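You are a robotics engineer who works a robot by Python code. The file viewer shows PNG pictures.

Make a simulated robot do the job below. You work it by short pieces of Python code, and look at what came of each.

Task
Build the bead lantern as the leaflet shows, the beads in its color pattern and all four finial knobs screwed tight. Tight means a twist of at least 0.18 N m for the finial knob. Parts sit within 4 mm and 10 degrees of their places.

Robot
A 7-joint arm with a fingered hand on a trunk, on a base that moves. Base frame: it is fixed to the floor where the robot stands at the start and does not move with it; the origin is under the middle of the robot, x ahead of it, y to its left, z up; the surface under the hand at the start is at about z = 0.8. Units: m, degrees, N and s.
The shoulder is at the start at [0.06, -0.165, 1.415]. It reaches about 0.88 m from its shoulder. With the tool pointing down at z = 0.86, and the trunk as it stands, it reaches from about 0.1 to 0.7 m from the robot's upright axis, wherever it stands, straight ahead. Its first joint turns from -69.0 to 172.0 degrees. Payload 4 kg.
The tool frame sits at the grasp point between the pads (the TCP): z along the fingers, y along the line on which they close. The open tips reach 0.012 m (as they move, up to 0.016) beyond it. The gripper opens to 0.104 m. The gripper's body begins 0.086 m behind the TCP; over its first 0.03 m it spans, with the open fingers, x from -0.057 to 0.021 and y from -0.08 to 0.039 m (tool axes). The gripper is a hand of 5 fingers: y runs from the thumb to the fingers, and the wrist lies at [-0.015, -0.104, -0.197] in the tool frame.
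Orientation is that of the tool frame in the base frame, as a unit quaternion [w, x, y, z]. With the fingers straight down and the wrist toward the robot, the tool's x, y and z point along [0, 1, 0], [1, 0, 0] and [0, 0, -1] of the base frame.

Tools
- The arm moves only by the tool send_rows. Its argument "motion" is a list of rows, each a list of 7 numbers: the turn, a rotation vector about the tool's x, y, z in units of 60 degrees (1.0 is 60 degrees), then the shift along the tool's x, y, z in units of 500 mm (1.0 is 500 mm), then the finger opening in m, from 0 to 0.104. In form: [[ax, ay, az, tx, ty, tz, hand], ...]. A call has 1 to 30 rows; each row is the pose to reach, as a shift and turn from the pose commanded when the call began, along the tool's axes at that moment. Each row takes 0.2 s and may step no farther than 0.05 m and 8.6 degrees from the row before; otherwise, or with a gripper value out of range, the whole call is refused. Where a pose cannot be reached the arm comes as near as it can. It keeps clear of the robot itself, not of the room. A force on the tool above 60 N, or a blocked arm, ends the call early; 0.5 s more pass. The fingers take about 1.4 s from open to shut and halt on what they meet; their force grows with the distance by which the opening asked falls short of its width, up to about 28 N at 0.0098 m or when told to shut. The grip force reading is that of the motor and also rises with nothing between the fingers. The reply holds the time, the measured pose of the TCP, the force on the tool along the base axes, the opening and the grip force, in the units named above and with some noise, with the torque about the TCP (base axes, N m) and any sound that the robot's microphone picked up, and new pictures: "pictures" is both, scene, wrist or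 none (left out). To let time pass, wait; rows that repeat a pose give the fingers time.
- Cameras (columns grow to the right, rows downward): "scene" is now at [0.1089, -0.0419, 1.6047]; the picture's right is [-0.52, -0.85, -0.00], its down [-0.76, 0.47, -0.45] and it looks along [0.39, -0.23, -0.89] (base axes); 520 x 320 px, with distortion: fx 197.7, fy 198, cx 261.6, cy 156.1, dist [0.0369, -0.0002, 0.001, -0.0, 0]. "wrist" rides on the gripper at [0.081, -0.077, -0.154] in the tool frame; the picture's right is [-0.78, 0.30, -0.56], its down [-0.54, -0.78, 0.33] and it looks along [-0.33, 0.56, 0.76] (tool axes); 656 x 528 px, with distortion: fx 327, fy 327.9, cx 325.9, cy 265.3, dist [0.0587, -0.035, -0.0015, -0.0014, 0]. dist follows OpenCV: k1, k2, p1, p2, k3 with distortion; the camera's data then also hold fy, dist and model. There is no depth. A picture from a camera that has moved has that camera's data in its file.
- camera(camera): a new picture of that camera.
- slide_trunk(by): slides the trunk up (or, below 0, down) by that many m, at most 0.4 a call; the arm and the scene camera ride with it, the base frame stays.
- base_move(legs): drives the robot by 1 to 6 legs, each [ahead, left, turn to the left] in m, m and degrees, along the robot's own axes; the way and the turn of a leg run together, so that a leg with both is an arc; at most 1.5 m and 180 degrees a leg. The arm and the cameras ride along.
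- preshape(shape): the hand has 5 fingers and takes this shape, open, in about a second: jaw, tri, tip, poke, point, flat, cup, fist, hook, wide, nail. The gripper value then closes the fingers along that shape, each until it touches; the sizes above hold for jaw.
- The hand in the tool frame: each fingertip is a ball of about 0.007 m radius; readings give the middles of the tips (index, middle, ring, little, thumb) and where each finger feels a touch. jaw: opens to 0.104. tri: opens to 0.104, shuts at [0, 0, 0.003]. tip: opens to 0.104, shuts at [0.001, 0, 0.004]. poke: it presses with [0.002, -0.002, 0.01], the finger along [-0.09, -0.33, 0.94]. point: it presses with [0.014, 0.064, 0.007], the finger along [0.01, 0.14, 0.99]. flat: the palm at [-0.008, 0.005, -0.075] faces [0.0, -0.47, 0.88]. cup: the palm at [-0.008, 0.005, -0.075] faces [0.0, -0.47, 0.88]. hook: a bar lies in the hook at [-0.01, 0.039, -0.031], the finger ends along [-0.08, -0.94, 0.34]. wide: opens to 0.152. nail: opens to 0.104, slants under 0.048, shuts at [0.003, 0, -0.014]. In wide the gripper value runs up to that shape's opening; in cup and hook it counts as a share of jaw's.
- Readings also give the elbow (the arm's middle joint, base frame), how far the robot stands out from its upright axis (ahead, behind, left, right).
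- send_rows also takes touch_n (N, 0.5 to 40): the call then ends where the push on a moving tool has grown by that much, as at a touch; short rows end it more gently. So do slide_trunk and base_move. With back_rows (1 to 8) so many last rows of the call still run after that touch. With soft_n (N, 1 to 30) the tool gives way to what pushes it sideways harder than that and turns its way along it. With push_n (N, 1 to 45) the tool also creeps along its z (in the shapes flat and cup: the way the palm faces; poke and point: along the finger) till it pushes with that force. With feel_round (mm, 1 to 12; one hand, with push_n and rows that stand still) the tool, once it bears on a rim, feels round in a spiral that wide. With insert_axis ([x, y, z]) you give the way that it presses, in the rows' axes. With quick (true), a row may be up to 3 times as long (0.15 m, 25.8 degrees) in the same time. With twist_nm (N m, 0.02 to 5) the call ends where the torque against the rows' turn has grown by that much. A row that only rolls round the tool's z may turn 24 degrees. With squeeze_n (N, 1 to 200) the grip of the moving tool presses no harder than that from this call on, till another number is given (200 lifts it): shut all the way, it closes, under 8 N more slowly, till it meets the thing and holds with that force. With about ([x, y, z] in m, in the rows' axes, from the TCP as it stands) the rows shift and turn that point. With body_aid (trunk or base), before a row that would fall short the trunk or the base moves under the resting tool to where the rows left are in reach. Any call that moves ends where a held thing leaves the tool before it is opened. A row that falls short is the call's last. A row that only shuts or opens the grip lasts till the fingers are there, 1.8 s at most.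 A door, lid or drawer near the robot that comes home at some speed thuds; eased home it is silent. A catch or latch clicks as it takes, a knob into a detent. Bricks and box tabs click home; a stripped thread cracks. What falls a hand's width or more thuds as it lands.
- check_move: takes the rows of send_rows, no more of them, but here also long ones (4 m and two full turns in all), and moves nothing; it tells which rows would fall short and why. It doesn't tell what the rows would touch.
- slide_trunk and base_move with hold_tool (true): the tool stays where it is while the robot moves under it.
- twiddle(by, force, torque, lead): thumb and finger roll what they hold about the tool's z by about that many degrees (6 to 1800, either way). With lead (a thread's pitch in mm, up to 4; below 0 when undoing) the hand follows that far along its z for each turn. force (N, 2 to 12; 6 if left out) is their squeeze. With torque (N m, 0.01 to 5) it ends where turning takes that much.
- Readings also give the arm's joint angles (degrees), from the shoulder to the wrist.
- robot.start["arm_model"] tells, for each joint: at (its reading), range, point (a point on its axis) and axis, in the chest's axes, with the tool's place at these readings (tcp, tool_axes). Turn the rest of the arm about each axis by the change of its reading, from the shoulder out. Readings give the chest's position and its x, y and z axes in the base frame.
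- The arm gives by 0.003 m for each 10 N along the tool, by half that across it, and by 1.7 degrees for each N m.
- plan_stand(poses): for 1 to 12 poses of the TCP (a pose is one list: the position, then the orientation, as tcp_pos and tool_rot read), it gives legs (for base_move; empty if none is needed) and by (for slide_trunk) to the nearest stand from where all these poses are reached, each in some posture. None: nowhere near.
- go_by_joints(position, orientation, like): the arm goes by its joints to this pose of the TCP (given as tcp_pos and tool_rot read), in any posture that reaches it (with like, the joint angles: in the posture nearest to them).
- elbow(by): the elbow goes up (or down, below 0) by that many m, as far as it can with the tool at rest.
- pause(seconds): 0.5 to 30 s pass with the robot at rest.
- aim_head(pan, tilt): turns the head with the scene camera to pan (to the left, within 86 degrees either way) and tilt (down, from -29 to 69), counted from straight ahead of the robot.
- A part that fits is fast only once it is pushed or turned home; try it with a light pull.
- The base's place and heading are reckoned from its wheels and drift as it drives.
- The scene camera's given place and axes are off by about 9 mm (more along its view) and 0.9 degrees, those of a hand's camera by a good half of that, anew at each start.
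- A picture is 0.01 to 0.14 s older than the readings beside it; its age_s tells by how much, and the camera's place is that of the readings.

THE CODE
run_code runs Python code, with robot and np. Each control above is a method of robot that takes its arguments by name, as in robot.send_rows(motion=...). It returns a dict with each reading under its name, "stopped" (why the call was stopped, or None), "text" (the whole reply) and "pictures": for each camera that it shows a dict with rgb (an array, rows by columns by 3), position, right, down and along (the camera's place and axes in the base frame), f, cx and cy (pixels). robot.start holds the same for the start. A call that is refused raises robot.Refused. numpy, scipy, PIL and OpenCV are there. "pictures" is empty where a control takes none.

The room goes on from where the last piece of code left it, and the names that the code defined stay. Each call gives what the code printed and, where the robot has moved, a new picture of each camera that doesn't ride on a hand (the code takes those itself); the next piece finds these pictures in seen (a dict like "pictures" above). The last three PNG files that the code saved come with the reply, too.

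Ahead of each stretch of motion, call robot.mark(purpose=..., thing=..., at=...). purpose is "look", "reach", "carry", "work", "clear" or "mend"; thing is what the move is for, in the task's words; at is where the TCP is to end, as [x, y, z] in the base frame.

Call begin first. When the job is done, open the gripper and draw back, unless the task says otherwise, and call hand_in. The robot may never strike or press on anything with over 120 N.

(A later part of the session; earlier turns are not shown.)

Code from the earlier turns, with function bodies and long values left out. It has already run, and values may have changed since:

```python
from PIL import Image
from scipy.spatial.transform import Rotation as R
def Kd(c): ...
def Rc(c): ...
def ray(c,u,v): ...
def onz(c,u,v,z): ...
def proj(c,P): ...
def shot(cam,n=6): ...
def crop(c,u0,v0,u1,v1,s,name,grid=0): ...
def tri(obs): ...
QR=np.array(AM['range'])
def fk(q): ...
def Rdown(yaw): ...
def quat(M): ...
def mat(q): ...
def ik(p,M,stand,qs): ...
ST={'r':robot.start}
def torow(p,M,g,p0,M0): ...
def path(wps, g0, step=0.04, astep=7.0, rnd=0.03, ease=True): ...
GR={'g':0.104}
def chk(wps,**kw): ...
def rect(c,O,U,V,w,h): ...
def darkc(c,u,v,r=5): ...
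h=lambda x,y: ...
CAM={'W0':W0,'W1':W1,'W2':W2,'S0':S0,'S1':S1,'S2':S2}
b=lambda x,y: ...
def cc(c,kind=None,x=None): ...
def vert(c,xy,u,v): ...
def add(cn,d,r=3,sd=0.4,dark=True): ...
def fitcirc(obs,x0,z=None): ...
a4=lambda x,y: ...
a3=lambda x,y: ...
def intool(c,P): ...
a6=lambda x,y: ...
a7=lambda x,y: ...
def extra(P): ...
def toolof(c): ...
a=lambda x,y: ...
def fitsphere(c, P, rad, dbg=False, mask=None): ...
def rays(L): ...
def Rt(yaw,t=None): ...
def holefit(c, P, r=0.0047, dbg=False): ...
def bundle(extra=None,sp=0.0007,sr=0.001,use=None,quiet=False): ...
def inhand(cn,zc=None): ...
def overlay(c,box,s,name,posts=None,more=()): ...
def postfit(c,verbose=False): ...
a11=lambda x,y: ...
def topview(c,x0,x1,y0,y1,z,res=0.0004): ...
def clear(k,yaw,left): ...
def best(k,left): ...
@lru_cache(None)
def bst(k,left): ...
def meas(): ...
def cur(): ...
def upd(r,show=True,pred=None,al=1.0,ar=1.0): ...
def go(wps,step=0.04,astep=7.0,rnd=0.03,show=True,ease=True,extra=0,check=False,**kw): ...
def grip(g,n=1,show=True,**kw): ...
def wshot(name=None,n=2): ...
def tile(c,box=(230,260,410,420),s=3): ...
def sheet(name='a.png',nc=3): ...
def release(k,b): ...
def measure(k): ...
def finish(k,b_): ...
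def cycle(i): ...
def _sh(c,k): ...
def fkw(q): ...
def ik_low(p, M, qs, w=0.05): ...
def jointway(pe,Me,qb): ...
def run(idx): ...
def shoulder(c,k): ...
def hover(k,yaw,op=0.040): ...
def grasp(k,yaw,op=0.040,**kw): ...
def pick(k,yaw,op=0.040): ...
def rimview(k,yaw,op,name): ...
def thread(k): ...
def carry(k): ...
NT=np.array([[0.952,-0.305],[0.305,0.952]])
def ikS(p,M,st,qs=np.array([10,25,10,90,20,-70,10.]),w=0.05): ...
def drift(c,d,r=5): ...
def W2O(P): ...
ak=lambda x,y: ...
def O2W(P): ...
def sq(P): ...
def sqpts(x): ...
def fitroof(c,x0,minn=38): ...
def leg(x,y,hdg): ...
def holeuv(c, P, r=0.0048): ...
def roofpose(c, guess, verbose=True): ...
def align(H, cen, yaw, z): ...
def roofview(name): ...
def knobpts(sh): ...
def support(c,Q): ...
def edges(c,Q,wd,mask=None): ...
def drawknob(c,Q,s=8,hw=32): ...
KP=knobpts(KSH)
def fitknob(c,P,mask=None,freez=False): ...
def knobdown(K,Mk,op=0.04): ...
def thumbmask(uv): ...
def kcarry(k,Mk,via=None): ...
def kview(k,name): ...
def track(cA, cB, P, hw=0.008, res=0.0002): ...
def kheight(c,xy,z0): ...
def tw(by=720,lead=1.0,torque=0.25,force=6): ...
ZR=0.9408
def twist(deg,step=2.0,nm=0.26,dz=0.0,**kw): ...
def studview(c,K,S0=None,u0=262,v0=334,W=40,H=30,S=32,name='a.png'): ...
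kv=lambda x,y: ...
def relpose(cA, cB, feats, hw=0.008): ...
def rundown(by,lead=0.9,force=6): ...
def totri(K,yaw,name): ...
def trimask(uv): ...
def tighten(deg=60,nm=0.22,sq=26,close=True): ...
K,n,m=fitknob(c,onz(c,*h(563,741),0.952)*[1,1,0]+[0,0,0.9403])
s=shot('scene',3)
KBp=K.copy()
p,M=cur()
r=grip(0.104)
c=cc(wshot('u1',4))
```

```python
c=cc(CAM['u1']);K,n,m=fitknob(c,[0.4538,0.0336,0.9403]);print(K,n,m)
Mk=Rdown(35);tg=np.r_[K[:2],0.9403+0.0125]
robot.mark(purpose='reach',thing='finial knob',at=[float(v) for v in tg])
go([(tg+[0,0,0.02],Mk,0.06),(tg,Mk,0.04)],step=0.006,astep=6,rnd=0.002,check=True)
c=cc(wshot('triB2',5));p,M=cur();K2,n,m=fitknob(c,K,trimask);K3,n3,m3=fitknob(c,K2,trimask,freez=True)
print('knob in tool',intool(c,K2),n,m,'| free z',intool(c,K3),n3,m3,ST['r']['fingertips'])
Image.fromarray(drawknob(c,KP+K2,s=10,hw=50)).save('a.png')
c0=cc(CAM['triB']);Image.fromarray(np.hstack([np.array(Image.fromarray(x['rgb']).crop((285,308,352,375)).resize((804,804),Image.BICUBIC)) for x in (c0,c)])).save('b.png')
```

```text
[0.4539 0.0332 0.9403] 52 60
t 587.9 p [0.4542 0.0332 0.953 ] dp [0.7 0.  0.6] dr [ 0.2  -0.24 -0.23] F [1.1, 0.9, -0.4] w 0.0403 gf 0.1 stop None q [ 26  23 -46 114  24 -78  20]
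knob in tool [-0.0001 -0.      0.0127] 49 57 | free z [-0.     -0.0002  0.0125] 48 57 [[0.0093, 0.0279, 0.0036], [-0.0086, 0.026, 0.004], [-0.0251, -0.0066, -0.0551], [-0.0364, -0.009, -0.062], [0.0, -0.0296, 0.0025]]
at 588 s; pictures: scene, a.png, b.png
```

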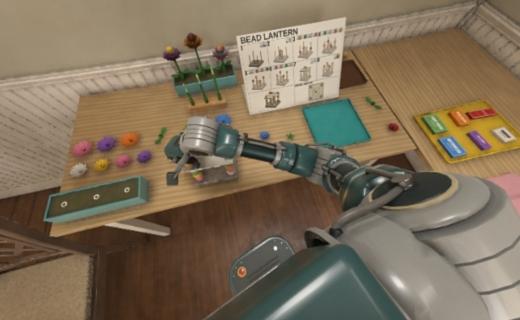

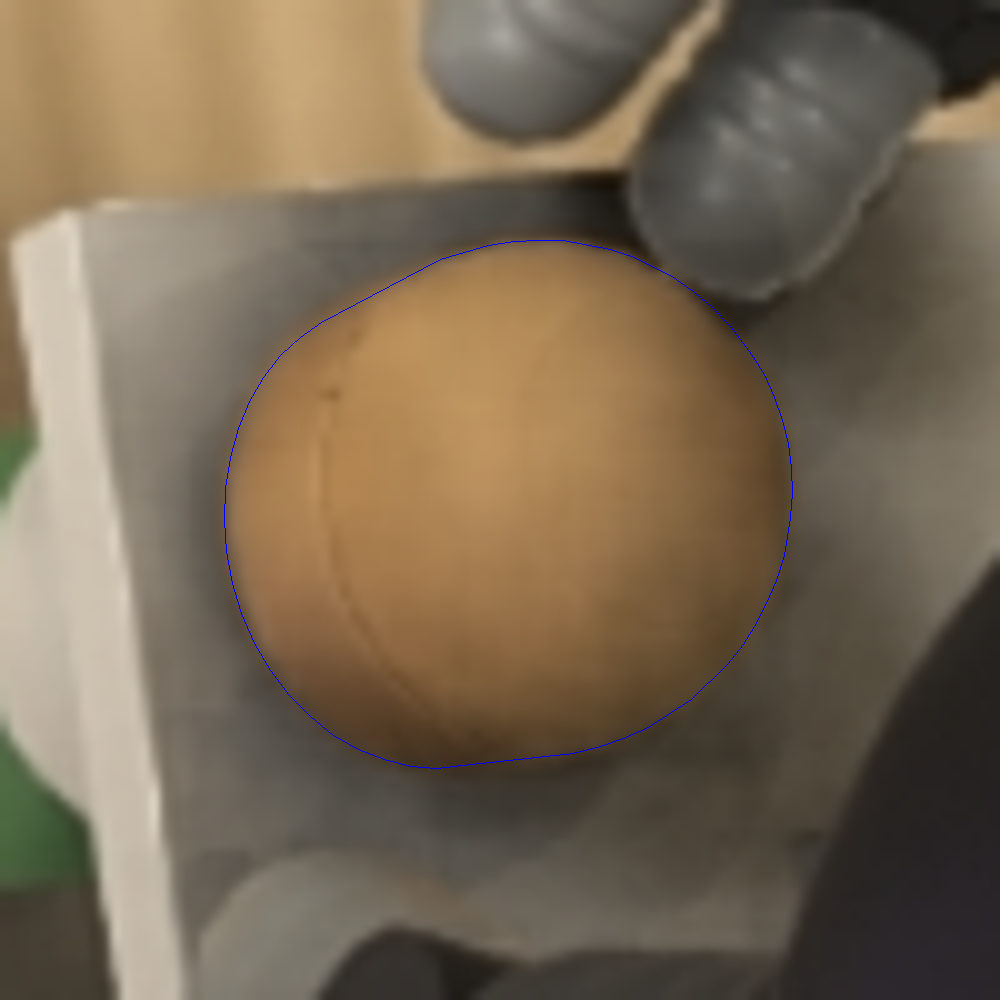

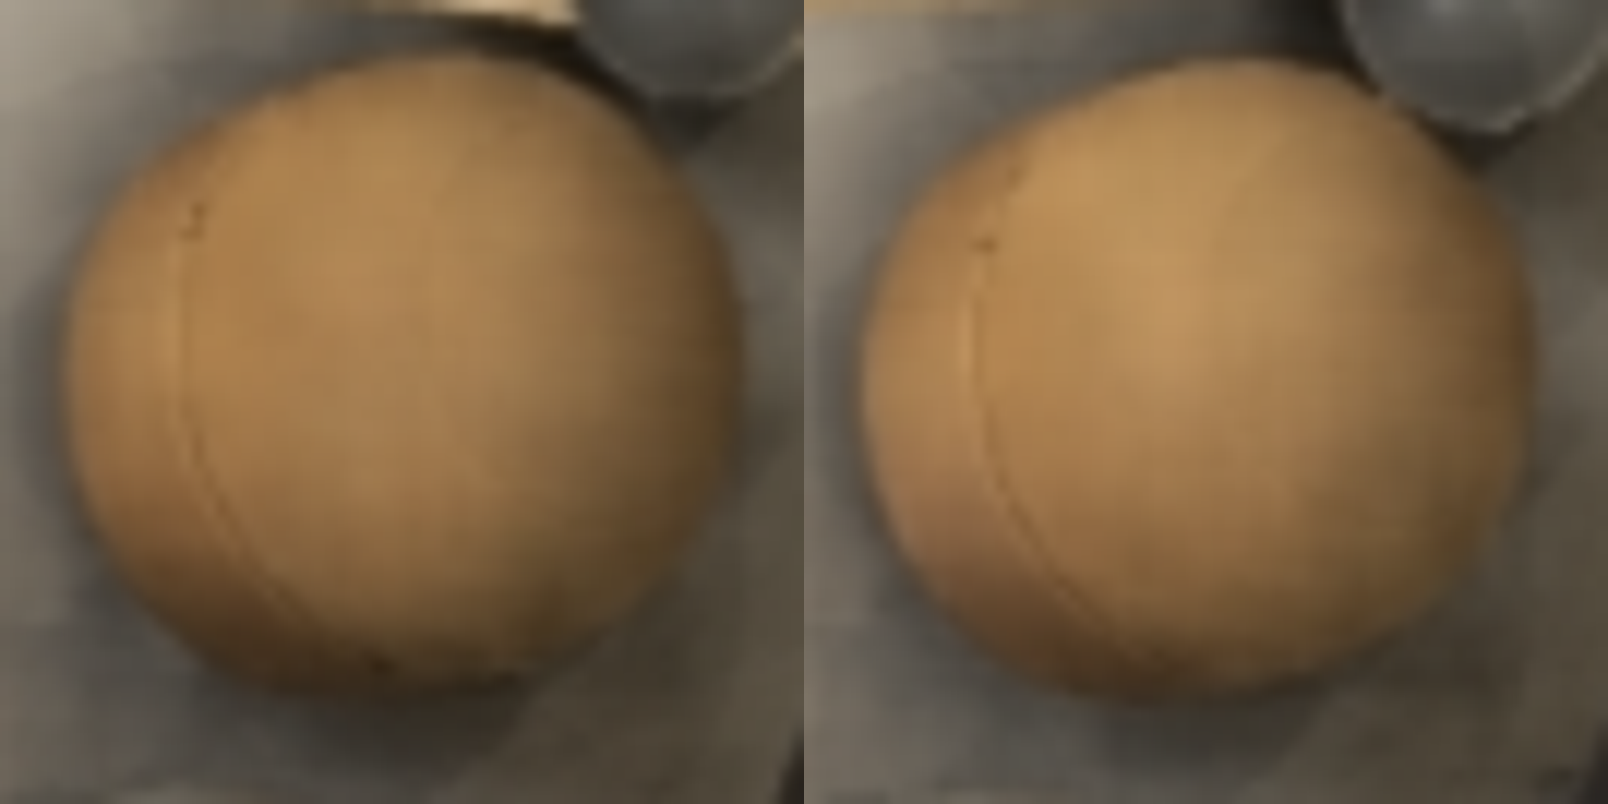

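```python
import time
cRef=cc(wshot('refB',16))
def steptight(sq=16,step=6.0,nmax=6,goal=0.21):
    p,M=cur();robot.mark(purpose='work',thing='finial knob',at=[float(v) for v in p])
    r=robot.send_rows(motion=[[0,0,0,0,0,0,0.0]],squeeze_n=sq);GR['g']=0.0;rs=[r];f0=np.array(r['fingertips']);last=0.0;why='steps used'
    for i in range(nmax):
        r=robot.send_rows(motion=[[0,0,step/120,0,0,0,0.0],[0,0,step/60,0,0,0,0.0]]);rs.append(r)
        f=np.array(r['fingertips'])-f0;last=r['moment'][2]
        if r['stopped']: why='stopped';break
        if last>=goal: why='twist';break
        if abs(f[4,0])>0.004 or abs(f[0,0])>0.004: why='lag';break
        if np.hypot(*r['ft_force'][:2])>4.5: why='side force';break
    r2=robot.send_rows(motion=[[0,0,0,0,0,0,0.04]]);GR['g']=0.04;rs.append(r2)
    for r in rs:
        f=np.array(r['fingertips'])*1000
        print(r['clock'],'Mz',r['moment'][2],'F',r['ft_force'],'w',r['grip_width'],'gf',r['gripper_force'],'I',f[0],'M',f[1],'T',f[4],r['tcp_pos'],r['stopped'])
    print(why);upd(r2,al=0.6,ar=1.0);return rs
rs=steptight()
c=cc(wshot('tB2',16));Image.fromarray(c['rgb']).resize((1312,1056),Image.BICUBIC).save('a.png')
```

```text
589.4 Mz 0.0 F [-0.2, -0.2, 0.0] w 0.0207 gf 11.0 I [ 7.9 16.   4.2] M [-9.1 16.7  4. ] T [  0.6 -18.4   2.9] [0.4541, 0.0336, 0.9528] None
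590.3 Mz -0.01 F [-0.9, 1.0, -0.1] w 0.0201 gf 15.9 I [ 9.7 15.8  4.3] M [-9.1 16.7  4. ] T [ -1.1 -17.7   4.2] [0.4548, 0.0342, 0.9537] None
591.1 Mz 0.09 F [-0.7, 3.0, 0.1] w 0.0199 gf 16.1 I [ 9.7 15.8  4.3] M [-8.3 16.4  4.1] T [ -1.  -18.8   3.4] [0.455, 0.0342, 0.9537] None
591.9 Mz 0.15 F [-0.1, 2.2, -0.4] w 0.02 gf 15.9 I [ 9.7 15.8  4.3] M [-8.3 16.4  4.1] T [ -1.  -18.8   3.4] [0.455, 0.034, 0.9538] None
592.7 Mz 0.15 F [1.0, 0.8, -0.1] w 0.0186 gf 16.5 I [10.6 16.3  3.7] M [-8.3 16.4  4.1] T [ -1.  -18.8   3.4] [0.4551, 0.0338, 0.9539] None
593.4 Mz 0.14 F [3.1, -0.6, 2.3] w 0.0187 gf 16.0 I [ 9.3 15.9  4.4] M [-8.3 16.4  4.1] T [  1.5 -17.7   3.6] [0.4551, 0.034, 0.9538] None
594.0 Mz 0.18 F [0.4, 1.8, 1.5] w 0.0188 gf 15.9 I [ 9.3 15.9  4.4] M [-8.3 16.4  4.1] T [  1.5 -17.7   3.6] [0.4553, 0.0339, 0.9538] None
595.5 Mz 0.0 F [0.6, -0.8, -1.2] w 0.0391 gf 0.0 I [ 8.6 28.9  5.3] M [-6.8 27.   3.9] T [  0.4 -28.3   3.2] [0.4541, 0.0338, 0.9519] None
steps used
t 595.5 p [0.4544 0.0335 0.9526] dp [ 0.4  0.6 -0.6] dr [ 0.06  0.18 35.73] F [0.6, -0.8, -1.2] w 0.0391 gf 0.0 stop None q [ 21  11 -46 114  -5 -95  48]
at 596 s; pictures: scene, a.png
```

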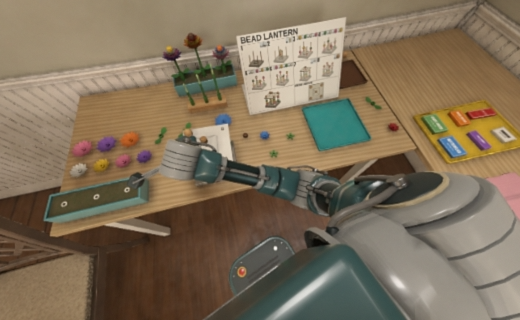

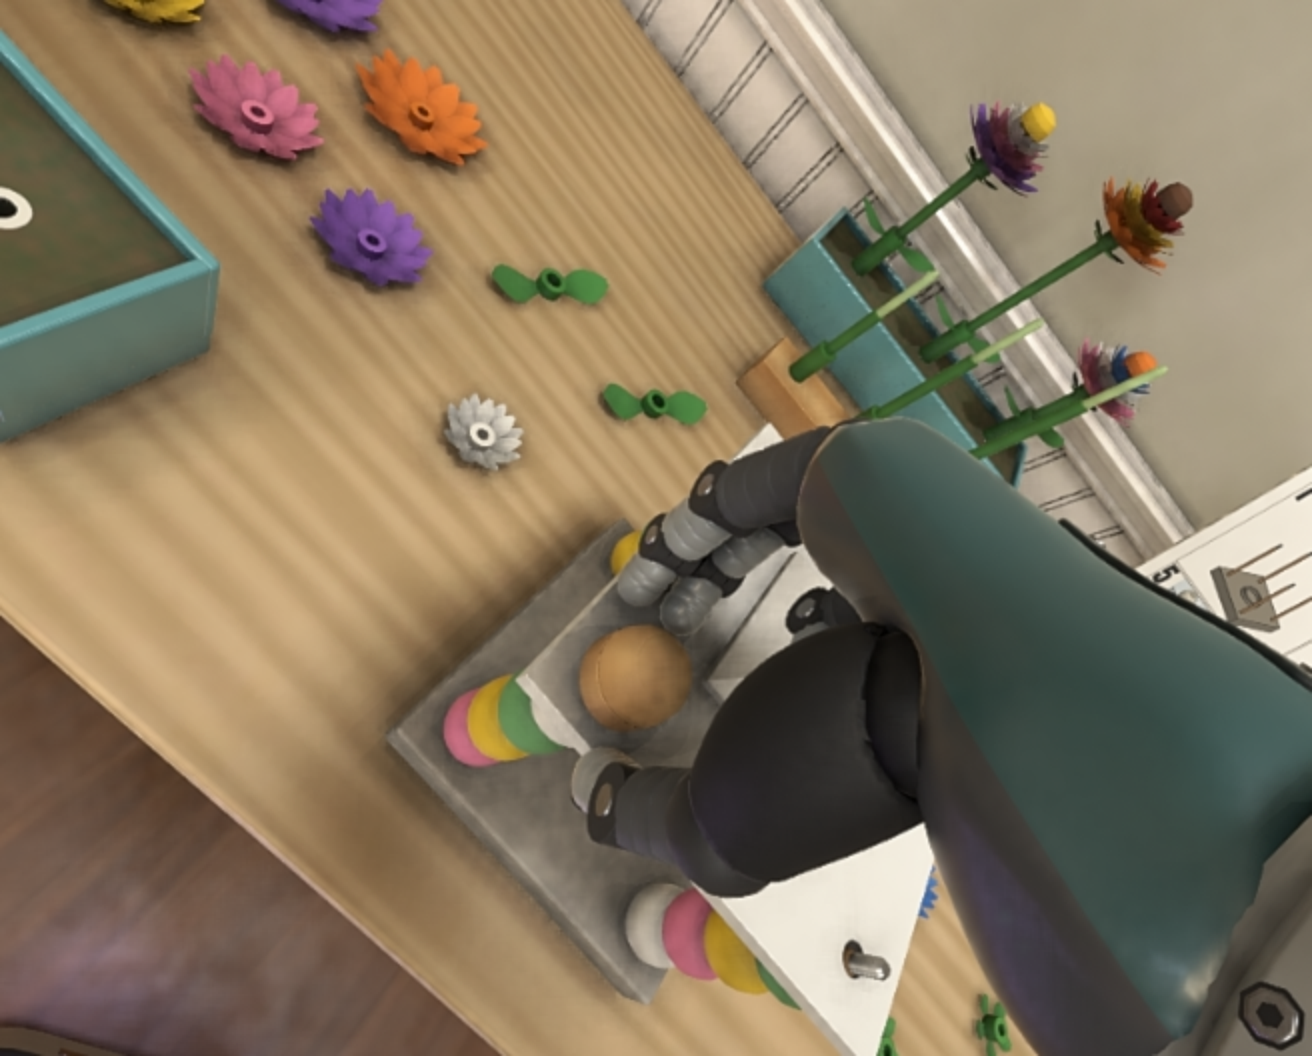

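```python
from scipy import ndimage as ndi
rz=np.unique(np.round(np.c_[np.hypot(KP[:,0],KP[:,1]),KP[:,2]],5),axis=0);print(rz[np.argsort(rz[:,1])][:30])
def dome(c,K,N=220):
    # top view of the knob's dome texture, in the world's axes
    prof=rz[rz[:,1]>=0.0109];prof=prof[np.argsort(prof[:,0])]
    g=np.linspace(-0.0135,0.0135,N);X,Y=np.meshgrid(-g,-g,indexing='ij');Rr=np.hypot(X,Y);Z=np.interp(Rr,prof[:,0],prof[:,1])
    P=np.stack([X+K[0],Y+K[1],Z+K[2]],-1).reshape(-1,3);uv=proj(c,P)
    im=c['rgb'].astype(float);lum=np.log(im[...,0]+im[...,1]+1);col=np.log((im[...,0]+1)/(im[...,2]+1))
    out=[]
    for ch in (lum,col):
        hp=ndi.gaussian_filter(ch,0.5)-ndi.gaussian_filter(ch,1.8)
        out.append(ndi.map_coordinates(hp,[uv[:,1],uv[:,0]],order=3).reshape(N,N)*(Rr<0.0125))
    return out
ims=[]
for nm in ('triB','refB','tB2'):
    c=cc(CAM[nm]);p,M=CAM[nm]['tool'];K2,n,m=fitknob(c,p+M@[0,0,0.0123],trimask);print(nm,K2,n,m)
    a_,b_=dome(c,K2);ims.append(np.vstack([np.clip(128+a_*12000,0,255),np.clip(128+b_*12000,0,255)]))
Image.fromarray(np.hstack(ims).astype(np.uint8)).resize((1320,880),Image.BICUBIC).save('a.png')
```

```text
[[0.0134 0.    ]
 [0.0139 0.0111]
 [0.0138 0.0135]
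 [0.0133 0.0157]
 [0.0125 0.0179]
 [0.0115 0.0199]
 [0.0102 0.0217]
 [0.0086 0.0232]
 [0.0069 0.0245]
 [0.005  0.0255]
 [0.003  0.0262]
 [0.001  0.0266]]
triB [0.4758 0.0162 0.9403] 47 57
refB [0.4539 0.0331 0.9407] 47 57
tB2 [0.4545 0.0339 0.9403] 49 57
at 596 s; pictures: a.png
```

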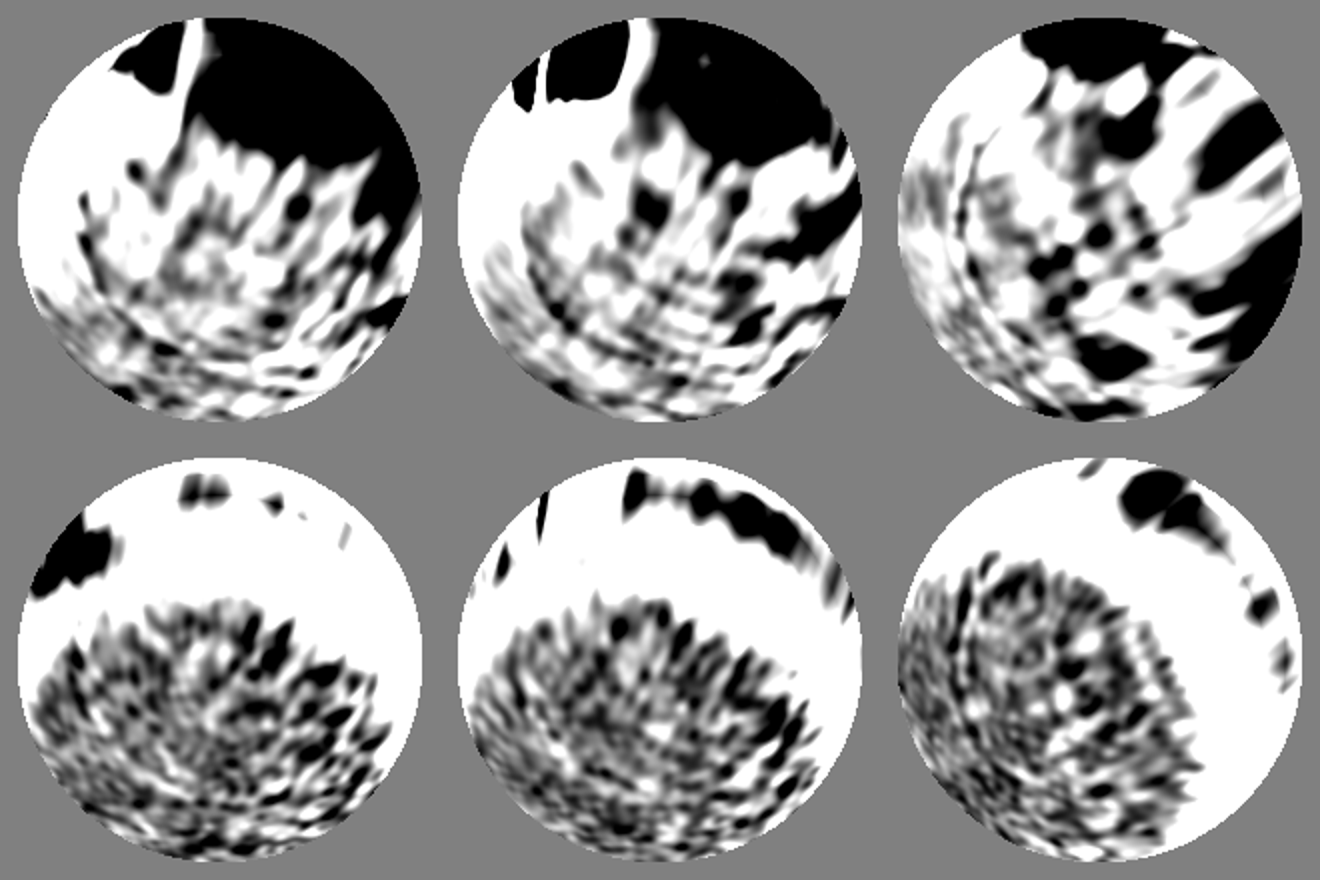

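```python
c=cc(CAM['tB2']);p,M=cur();K2,n,m=fitknob(c,p+M@[0,0,0.0123],trimask);print(intool(c,K2))
def windback(K,yaw,name='wb'):
    Mk=Rdown(yaw);tg=np.r_[K[:2],K[2]+0.0125];robot.mark(purpose='reach',thing='finial knob',at=[float(v) for v in tg])
    go([(tg,Mk,0.04)],astep=8,rnd=0.001,check=True)
    c=cc(wshot(name,3));K2,n,m=fitknob(c,K,trimask);t_=intool(c,K2);print('knob in tool',t_,n,m);return K2,t_
K2,t_=windback(np.r_[0.4542,0.0335,0.9403],38)
assert np.hypot(*t_[:2])<0.0012
rs=steptight(sq=18,step=6,nmax=8,goal=0.22)
c=cc(wshot('tB3',3));Image.fromarray(c['rgb']).resize((1312,1056),Image.BICUBIC).save('a.png')
```

```text
[0.0003 0.0001 0.0123]
t 597.0 p [0.4539 0.0333 0.9531] dp [-0.9 -0.7  0.7] dr [-0.13 -0.01  0.17] F [0.0, 0.9, 0.4] w 0.0388 gf 0.0 stop None q [ 26  23 -46 114  26 -77  17]
knob in tool [0.0002 0.0008 0.0128] 49 58
598.5 Mz 0.01 F [2.3, 1.5, 0.3] w 0.0193 gf 15.4 I [ 9.2 16.2  5.3] M [-8.6 15.6  3.9] T [  0.2 -18.3   2.8] [0.4546, 0.0333, 0.9552] None
599.4 Mz 0.04 F [2.4, 1.7, 0.1] w 0.0176 gf 18.2 I [10.3 15.2  4.1] M [-8.6 15.6  3.9] T [ -1.9 -18.9   3.1] [0.4542, 0.0336, 0.9554] None
600.2 Mz 0.09 F [0.3, 2.2, 0.1] w 0.0174 gf 18.7 I [10.3 15.2  4.1] M [-9.  16.4  4.6] T [ -1.6 -18.4   3. ] [0.454, 0.0339, 0.9536] None
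600.9 Mz 0.15 F [1.2, 2.7, 0.6] w 0.0173 gf 18.2 I [ 9.6 14.4  3.9] M [-9.  16.4  4.6] T [ -2.4 -17.4   1.2] [0.454, 0.0342, 0.9535] None
601.7 Mz 0.21 F [-0.5, 4.3, 1.4] w 0.0169 gf 17.7 I [ 9.6 14.4  3.9] M [-8.9 16.4  4. ] T [ -1.5 -18.4   2.3] [0.4542, 0.0343, 0.9534] None
602.4 Mz 0.22 F [1.7, 3.4, -0.9] w 0.0167 gf 18.5 I [ 9.1 15.1  4.8] M [-9.7 15.4  4.4] T [ -0.3 -17.8   3. ] [0.4545, 0.0343, 0.9536] None
603.9 Mz 0.01 F [-0.8, -0.4, -0.8] w 0.0406 gf 0.0 I [ 7.9 26.9  4. ] M [-8.4 26.8  4.1] T [ -0.7 -27.4   3.2] [0.4543, 0.0326, 0.9539] None
twist
t 603.9 p [0.4539 0.0334 0.9539] dp [-0.   0.3  1.3] dr [ 0.05 -0.04 30.23] F [-0.8, -0.4, -0.8] w 0.0406 gf 0.0 stop None q [ 22  14 -46 115   1 -91  42]
at 604 s; pictures: scene, a.png
```

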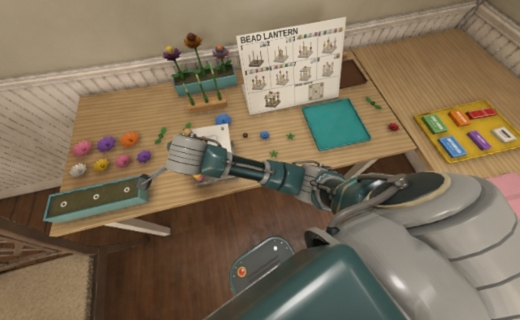

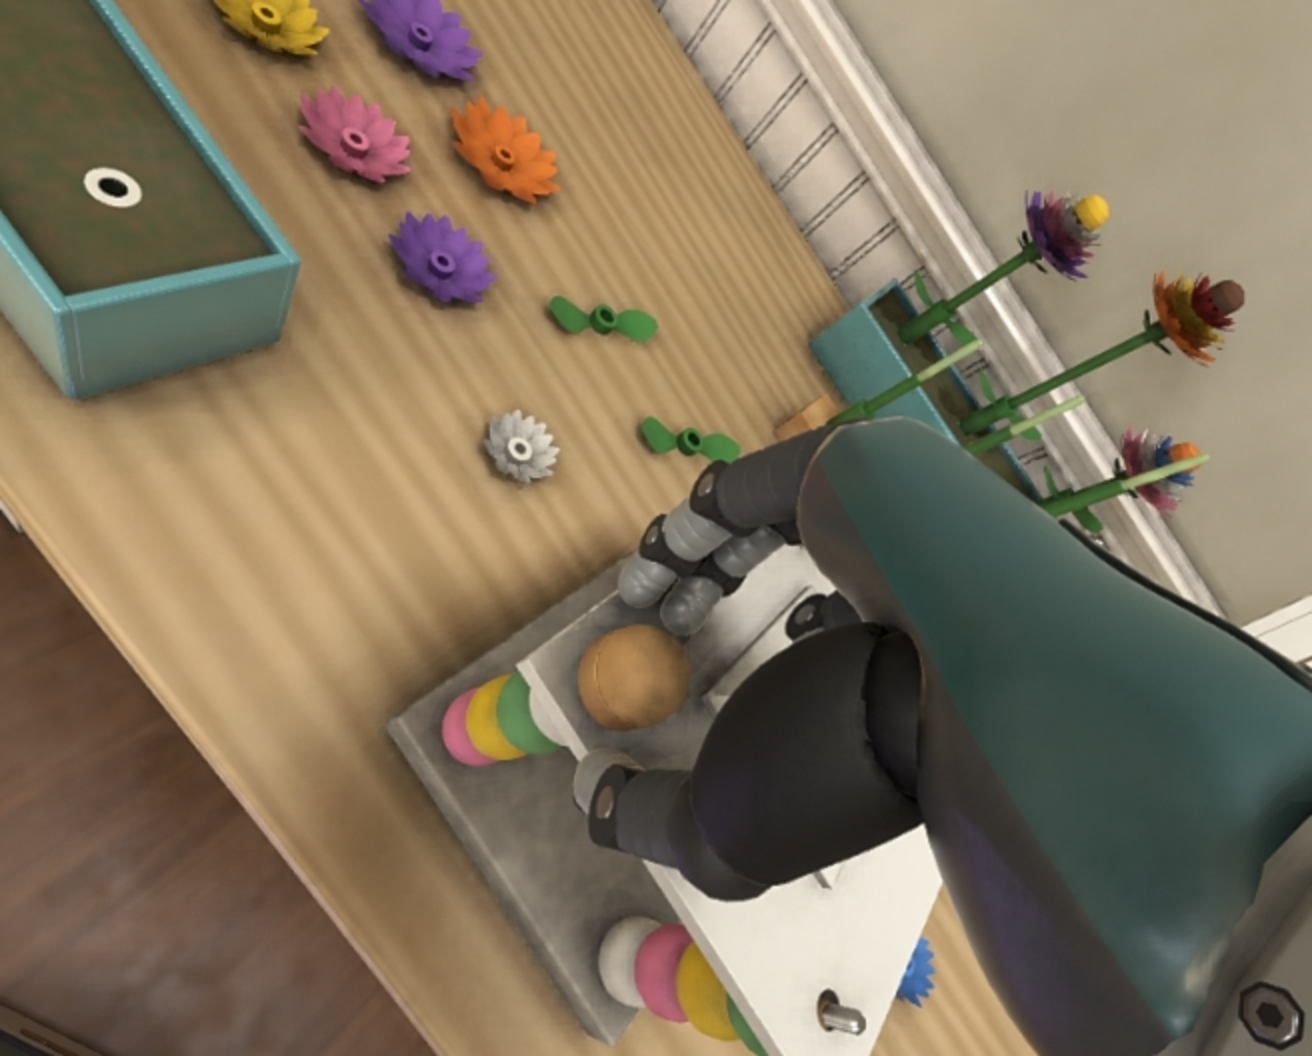

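```python
def steptight(sq=17,first=14.0,step=6.0,nmax=6,goal=0.255,need=2):
    p,M=cur();robot.mark(purpose='work',thing='finial knob',at=[float(v) for v in p])
    r=robot.send_rows(motion=[[0,0,0,0,0,0,0.0]],squeeze_n=sq);GR['g']=0.0;rs=[r];f0=np.array(r['fingertips']);why='steps used';ms=[];sh=np.zeros(2)
    for i in range(nmax):
        a_=first if i==0 else step;n=max(2,int(np.ceil(a_/3.5)))
        r=robot.send_rows(motion=[[0,0,float(a_*(j+1)/n/60),float(sh[0]*(j+1)/n/0.5),float(sh[1]*(j+1)/n/0.5),0,0.0] for j in range(n)]);rs.append(r)
        f=np.array(r['fingertips'])-f0;ms.append(r['moment'][2]);q_=r['tool_rot'];Ft=(R.from_quat(q_[1:]+q_[:1]).as_matrix().T@r['ft_force'])[:2];Fn=np.hypot(*Ft)
        sh=Ft/Fn*min(0.0006,max(0,Fn-2.0)*0.00025)
        if r['stopped']: why='stopped';break
        if ms[-1]>=goal+0.03 or (len(ms)>=need and np.mean(ms[-need:])>=goal-0.012): why='twist';break
        if abs(f[4,0])>0.0045 or abs(f[0,0])>0.0045: why='lag';break
        if Fn>5.5: why='side force';break
    r2=robot.send_rows(motion=[[0,0,0,0,0,0,0.04]]);GR['g']=0.04;rs.append(r2)
    for r in rs:
        f=np.array(r['fingertips'])*1000
        print(r['clock'],'Mz',r['moment'][2],'F',r['ft_force'],'w',r['grip_width'],'I',f[0],'M',f[1],'T',f[4],r['tcp_pos'],r['stopped'],[l for l in r['text'].split('\n') if 'sound' in l or 'heard' in l])
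    print(why);upd(r2,al=0.6,ar=1.0);return rs
c=cc(CAM['tB3']);p,M=cur();K2,n,m=fitknob(c,np.r_[p[:2],0.9408],trimask);print(K2,intool(c,K2))
K2,t_=windback(np.r_[0.4541,0.0337,0.9401],45)
assert np.hypot(*t_[:2])<0.0014
rs=steptight()
c=cc(wshot('tB4',3));Image.fromarray(c['rgb']).resize((1312,1056),Image.BICUBIC).save('a.png')
```

```text
[0.4541 0.034  0.9408] [0.0005 0.0003 0.0131]
t 605.5 p [0.4541 0.0336 0.9523] dp [-0.1 -0.4 -0.9] dr [-0.03 -0.33  0.09] F [-0.3, -0.4, -0.2] w 0.0406 gf 0.0 stop None q [ 28  25 -47 112  32 -74  10]
knob in tool [-0.0007  0.0007  0.0122] 42 56
606.8 Mz 0.03 F [1.0, 2.1, 0.1] w 0.0226 I [ 9.2 15.8  4.2] M [-9.3 17.8  2.7] T [  0.7 -18.7   3.7] [0.4535, 0.0342, 0.9509] None []
608.1 Mz 0.14 F [-0.7, 1.7, -0.5] w 0.0189 I [ 8.9 14.4  3.7] M [-8.7 16.9  3.9] T [ -3.  -18.5   1.3] [0.4534, 0.0338, 0.9512] None []
609.0 Mz 0.18 F [-2.4, 4.0, -0.4] w 0.0189 I [ 8.9 14.4  3.7] M [-8.7 16.9  3.9] T [ -3.  -18.5   1.3] [0.4525, 0.036, 0.9519] None []
609.8 Mz 0.22 F [-1.7, 4.1, 0.1] w 0.0189 I [ 8.9 14.4  3.7] M [-8.7 16.9  3.9] T [ -0.7 -19.2   1.2] [0.4527, 0.0362, 0.952] None []
610.8 Mz 0.07 F [-0.4, 4.9, -0.1] w 0.018 I [ 7.7 10.8  2.7] M [-9.8 16.2  3.2] T [  8.7 -14.6   2.6] [0.4545, 0.038, 0.9522] None []
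612.8 Mz -0.03 F [0.1, 0.5, 0.7] w 0.0398 I [ 7.6 26.8  3.9] M [-9.5 27.   4.7] T [  0.1 -28.7   2.9] [0.4538, 0.0362, 0.9521] None []
lag
t 612.8 p [0.4538 0.0354 0.952 ] dp [-0.3  3.1 -0.5] dr [-0.05 -0.06 31.73] F [0.1, 0.5, 0.7] w 0.0398 gf 0.0 stop None q [ 22  16 -47 115   5 -88  38]
at 613 s; pictures: scene, a.png
```

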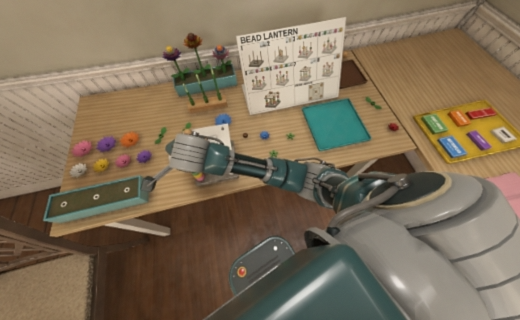

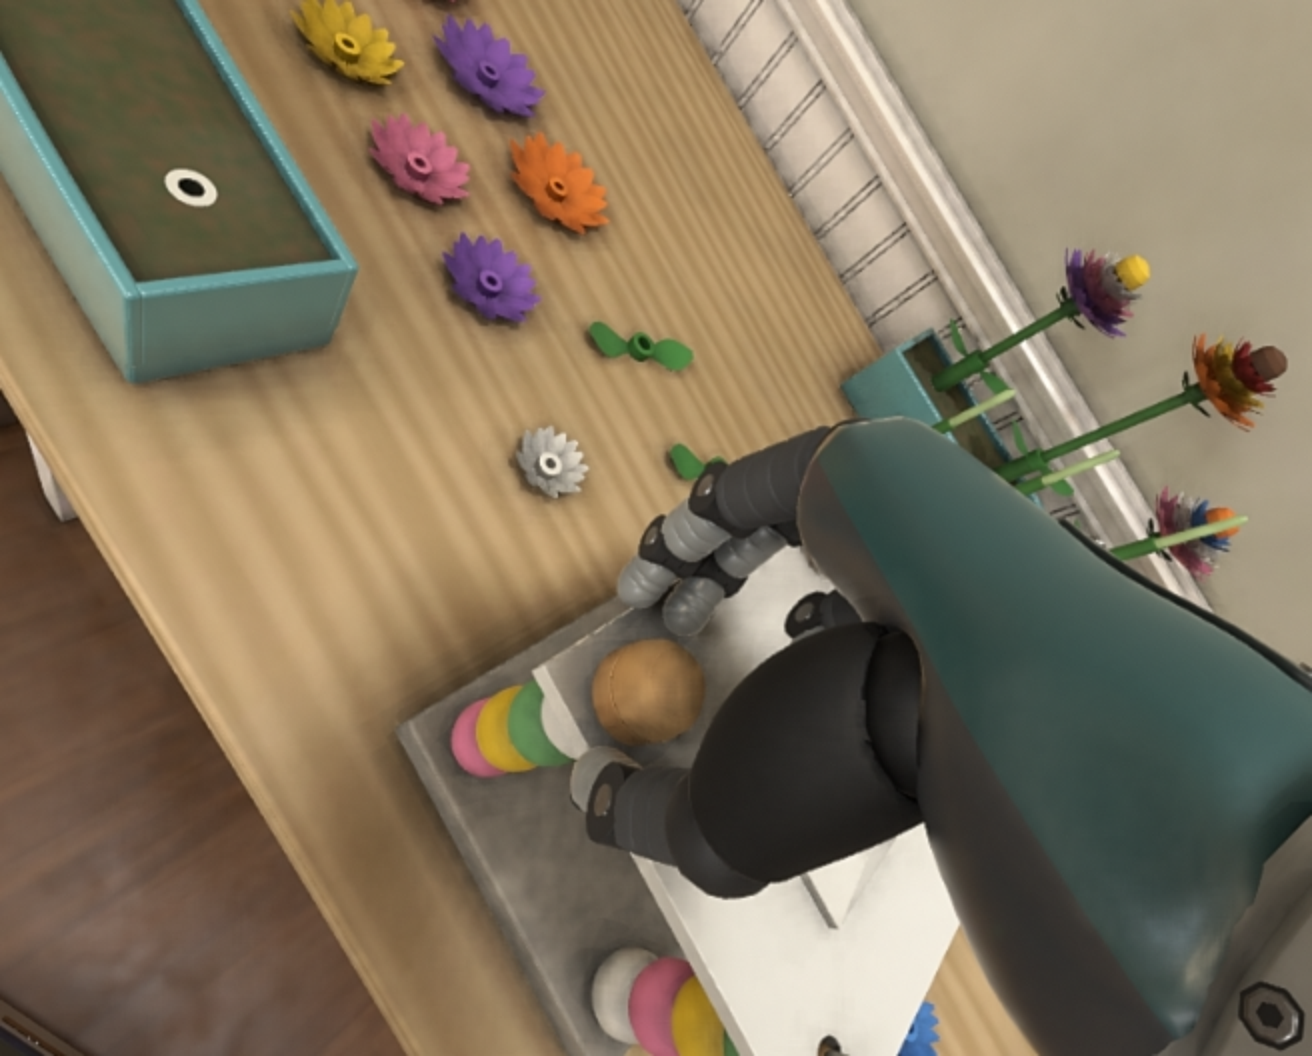

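```python
c=cc(CAM['tB4']);p,M=cur();K2,n,m=fitknob(c,onz(c,*h(648,692),0.952)*[1,1,0]+[0,0,0.9403],trimask);print('B',K2,n,m)
c3=cc(CAM['tB3']);print('FR stud (before last stroke)',onz(c3,*h(853,1021),0.952))
print({k:(np.round(v['position'],3)) for k,v in CAM.items() if 'rgb' in v})
s=shot('scene',4);CAM['sc10']=s;Image.fromarray(s['rgb']).resize((1820,1120),Image.BICUBIC).save('a.png')
print(QR)
```

```text
B [0.4531 0.0306 0.9403] 43 52
FR stud (before last stroke) [ 0.4122 -0.0706  0.952 ]
{'W0': array([ 0.211, -0.403,  1.287]), 'W1': array([ 0.213, -0.402,  1.199]), 'W2': array([ 0.304, -0.125,  1.203]), 'S0': array([ 0.109, -0.042,  1.605]), 'S1': array([ 0.109, -0.042,  1.516]), 'S2': array([ 0.11 , -0.04 ,  1.516]), 'W3': array([0.358, 0.041, 1.181]), 'W4': array([0.381, 0.145, 1.084]), 'W5': array([0.407, 0.179, 1.012]), 'W6': array([0.407, 0.179, 1.012]), 'W7': array([0.457, 0.041, 1.08 ]), 'W8': array([0.458, 0.038, 1.037]), 'W9': array([0.444, 0.   , 1.16 ]), 'W10': array([0.444, 0.   , 1.16 ]), 'W11': array([ 0.307, -0.449,  1.051]), 'W12': array([ 0.305, -0.452,  0.99 ]), 'W13': array([ 0.305, -0.452,  0.99 ]), 'W14': array([0.507, 0.012, 1.157]), 'W15': array([0.505, 0.011, 1.064]), 'W16': array([0.505, 0.012, 1.064]), 'pk': array([ 0.342, -0.376,  1.044]), 'in': array([ 0.343, -0.374,  0.99 ]), 'hv': array([0.406, 0.064, 1.163]), 'th': array([0.406, 0.066, 1.093]), 'rl': array([0.406, 0.067, 1.093]), 'hv_BL1': array([0.509, 0.012, 1.156]), 'hv_FR1': array([ 0.349, -0.037,  1.163]), 'hv_BR1': array([ 0.452, -0.089,  1.163]), 'hv_FL1': array([0.406, 0.066, 1.164]), 'hv_FL2': array([0.405, 0.063, 1.161]), 'hv_FR2': array([ 0.351, -0.037,  1.162]), 'hv_BR2': array([ 0.453, -0.094,  1.16 ]), 'hv_BL2': array([0.505, 0.012, 1.162]), 'hv_BL3': array([0.511, 0.008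, 1.164]), 'hv_FR3': array([ 0.351, -0.038,  1.161]), 'hv_BR3': array([ 0.451, -0.092,  1.162]), 'hv_FL3': array([0.406, 0.064, 1.163]), 'WL': array([0.43 , 0.094, 1.174]), 'Wd': array([0.582, 0.403, 1.174]), 'Wk': array([0.888, 0.213, 1.154]), 'Wr': array([0.916, 0.18 , 1.041]), 'Wr2': array([0.911, 0.182, 1.003]), 'Wr3': array([0.912, 0.182, 1.003]), 'Wr4': array([0.589, 0.303, 1.19 ]), 'Wr5': array([ 0.406, -0.004,  1.191]), 'Wr6': array([ 0.404, -0.002,  1.154]), 'Wr7': array([ 0.405, -0.002,  1.133]), 'Wt': array([ 0.431, -0.056,  1.193]), 'WA': array([ 0.525, -0.212,  1.021]), 'WA2': array([ 0.527, -0.21 ,  0.967]), 'WA3': array([ 0.525, -0.213,  0.968]), 'WA4': array([0.492, 0.029, 1.143]), 'WA5': array([0.494, 0.031, 1.118]), 'WA6': array([0.493, 0.029, 1.111]), 'WA7': array([0.492, 0.029, 1.11 ]), 'WA8': array([0.492, 0.03 , 1.109]), 'WA9': array([ 0.51 , -0.111,  1.106]), 'WB0': array([ 0.466, -0.029,  1.169]), 'WB1': array([ 0.461, -0.028,  1.107]), 'preT': array([ 0.461, -0.028,  1.107]), 'gT': array([ 0.461, -0.028,  1.107]), 't1': array([0.466, 0.003, 1.107]), 't2': array([0.472, 0.012, 1.109]), 't3': array([0.474, 0.014, 1.159]), 'hB': array([ 0.289, -0.283,  1.023]), 'dB': array([ 0.29 , -0.282,  0.967]), 'vB': array([0.381, 0.07 , 1.143]), 'vB2': array([0.378, 0.073, 1.124]), 'vB3': array([0.38 , 0.074, 1.11 ]), 'vB4': array([0.431, 0.118, 1.108]), 'triB': array([0.366, 0.04 , 1.107]), 'tB': array([0.41 , 0.107, 1.106]), 'u1': array([0.364, 0.1  , 1.149]), 'triB2': array([0.345, 0.057, 1.107]), 'refB': array([0.345, 0.057, 1.107]), 'tB2': array([0.379, 0.116, 1.107]), 'wb': array([0.342, 0.038, 1.106]), 'tB3': array([0.367, 0.104, 1.108]), 'tB4': array([0.361, 0.098, 1.106])}
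[[ -66.  170.]
 [ -23.  147.]
 [-147.  147.]
 [   2.  144.]
 [-164.  164.]
 [-115.  115.]
 [-172.  172.]]
at 613 s; pictures: a.png
```

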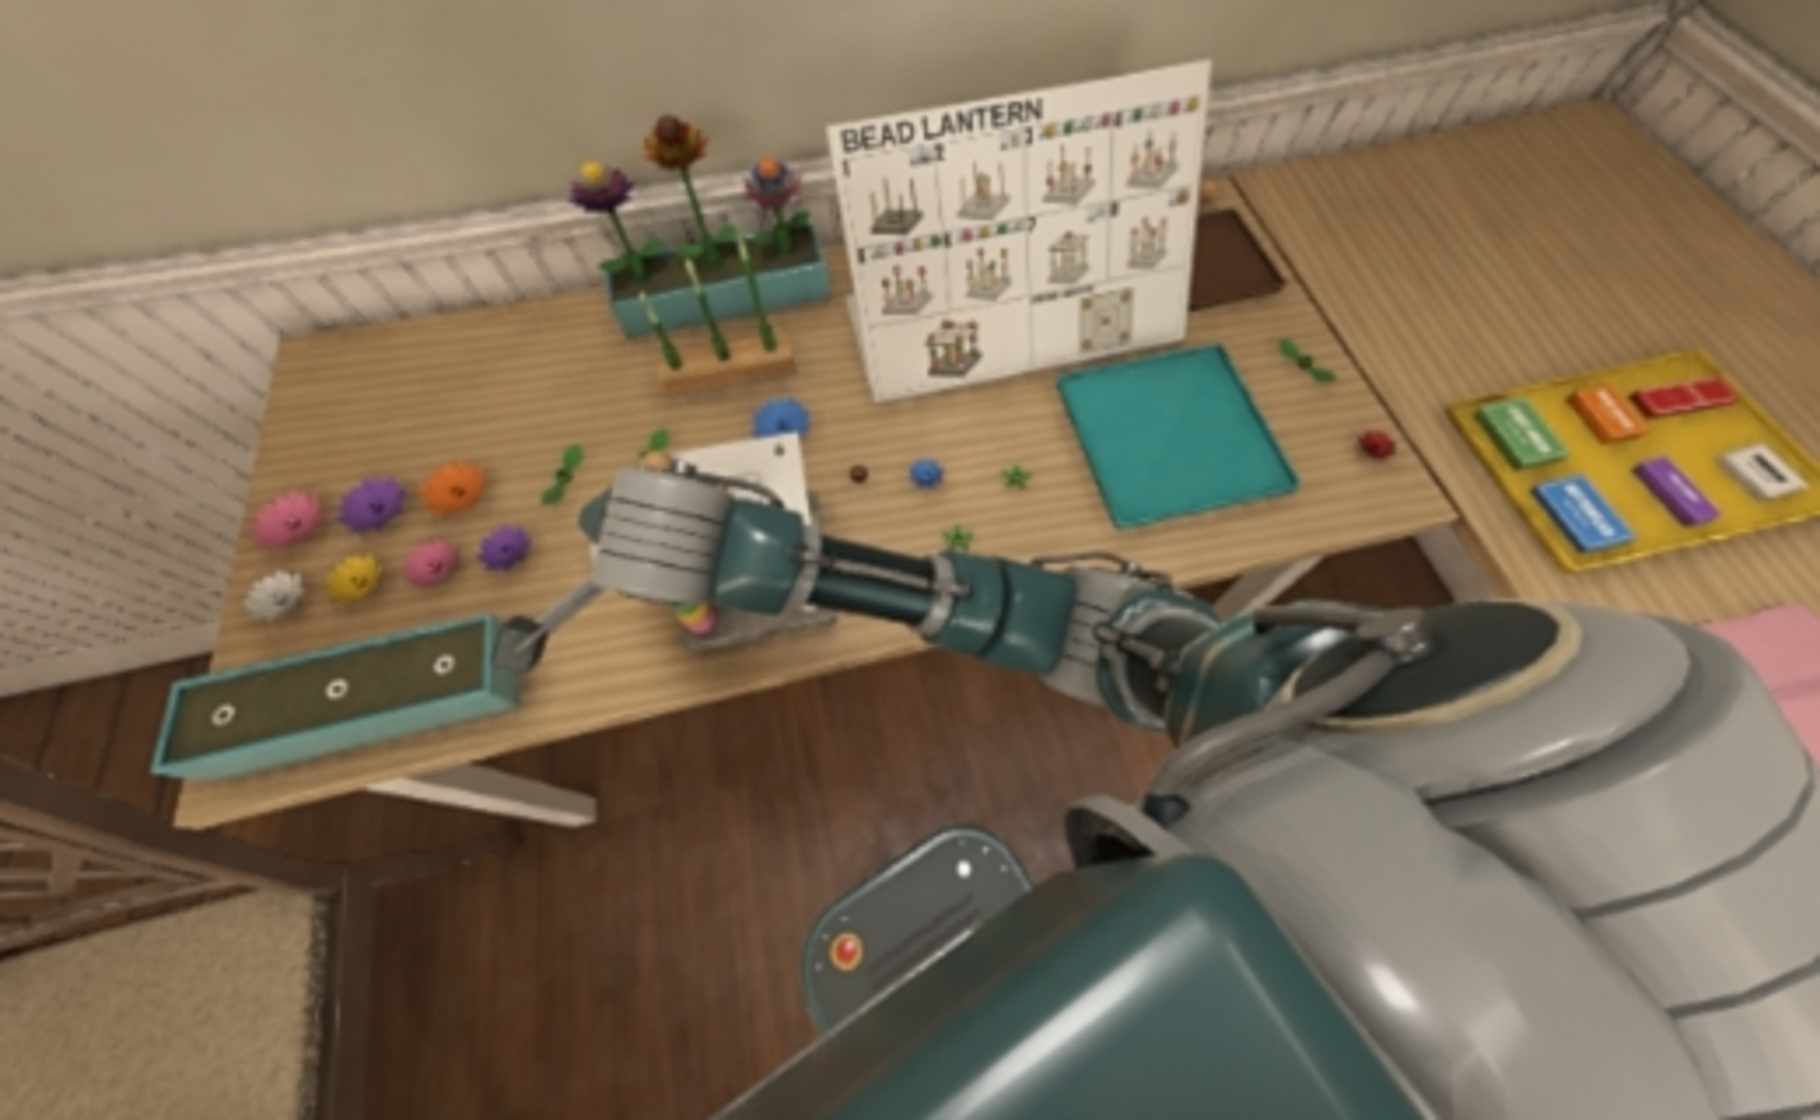

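```python
s=cc(CAM['sc10']);g=lambda x,y:((x+.5)/3.5-.5,(y+.5)/3.5-.5)
for uv in [(5,695),(200,657)]:
    P=onz(s,*g(*uv),0.0);print('wall foot',NT@P[:2])
def onn(c,u,v,n):
    r_=ray(c,u,v);o=c['position'];k=(n-NT[0]@o[:2])/(NT[0]@r_[:2]);P=o+k*r_;return np.r_[NT@P[:2],P[2]]
for nm,uv in [('rail top',(300,238)),('rail bottom',(300,280)),('rail top r',(1400,48)),('rail bot r',(1400,90))]:
    print(nm,[np.round(onn(s,*g(*uv),n),3) for n in (0.98,1.0,1.03)])
c=cc(CAM['tB3'])
for nm,uv in [('rail top w',(860,110)),('rail bottom w',(800,140))]:
    print(nm,[np.round(onn(c,*h(*uv),n),3) for n in (0.98,1.0,1.03)])
for uv in [(1240,178),(1610,100),(1455,520),(1530,610),(283,337)]: print('table',NT@onz(s,*g(*uv),0.802)[:2])
print('legs',[NT@onz(s,*g(*uv),0.0)[:2] for uv in [(590,812),(1215,612),(1470,590)]])
print('C',NT@onz(s,*g(1207,192),0.815)[:2])
```

```text
wall foot [0.9807 1.82  ]
wall foot [0.973  1.4554]
rail top [array([0.98 , 0.559, 0.925]), array([1.   , 0.572, 0.912]), array([1.03 , 0.591, 0.891])]
rail bottom [array([0.98 , 0.601, 0.871]), array([1.   , 0.614, 0.856]), array([1.03 , 0.635, 0.834])]
rail top r [array([ 0.98 , -0.876,  0.936]), array([ 1.   , -0.896,  0.923]), array([ 1.03 , -0.926,  0.903])]
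rail bot r [array([ 0.98 , -0.917,  0.875]), array([ 1.   , -0.938,  0.86 ]), array([ 1.03 , -0.97 ,  0.838])]
rail top w [array([0.98 , 0.371, 0.895]), array([1.   , 0.375, 0.889]), array([1.03 , 0.383, 0.879])]
rail bottom w [array([0.98 , 0.391, 0.841]), array([1.   , 0.397, 0.832]), array([1.03 , 0.405, 0.82 ])]
table [ 0.9544 -0.694 ]
table [ 0.9621 -1.2998]
table [ 0.351  -0.6733]
table [ 0.2364 -0.6853]
table [0.9679 0.6723]
legs [array([0.4286, 0.6329]), array([ 0.5302, -0.7837]), array([ 0.4477, -1.3616])]
C [ 0.9235 -0.6229]
at 613 s; pictures: none, as the robot has not moved
```

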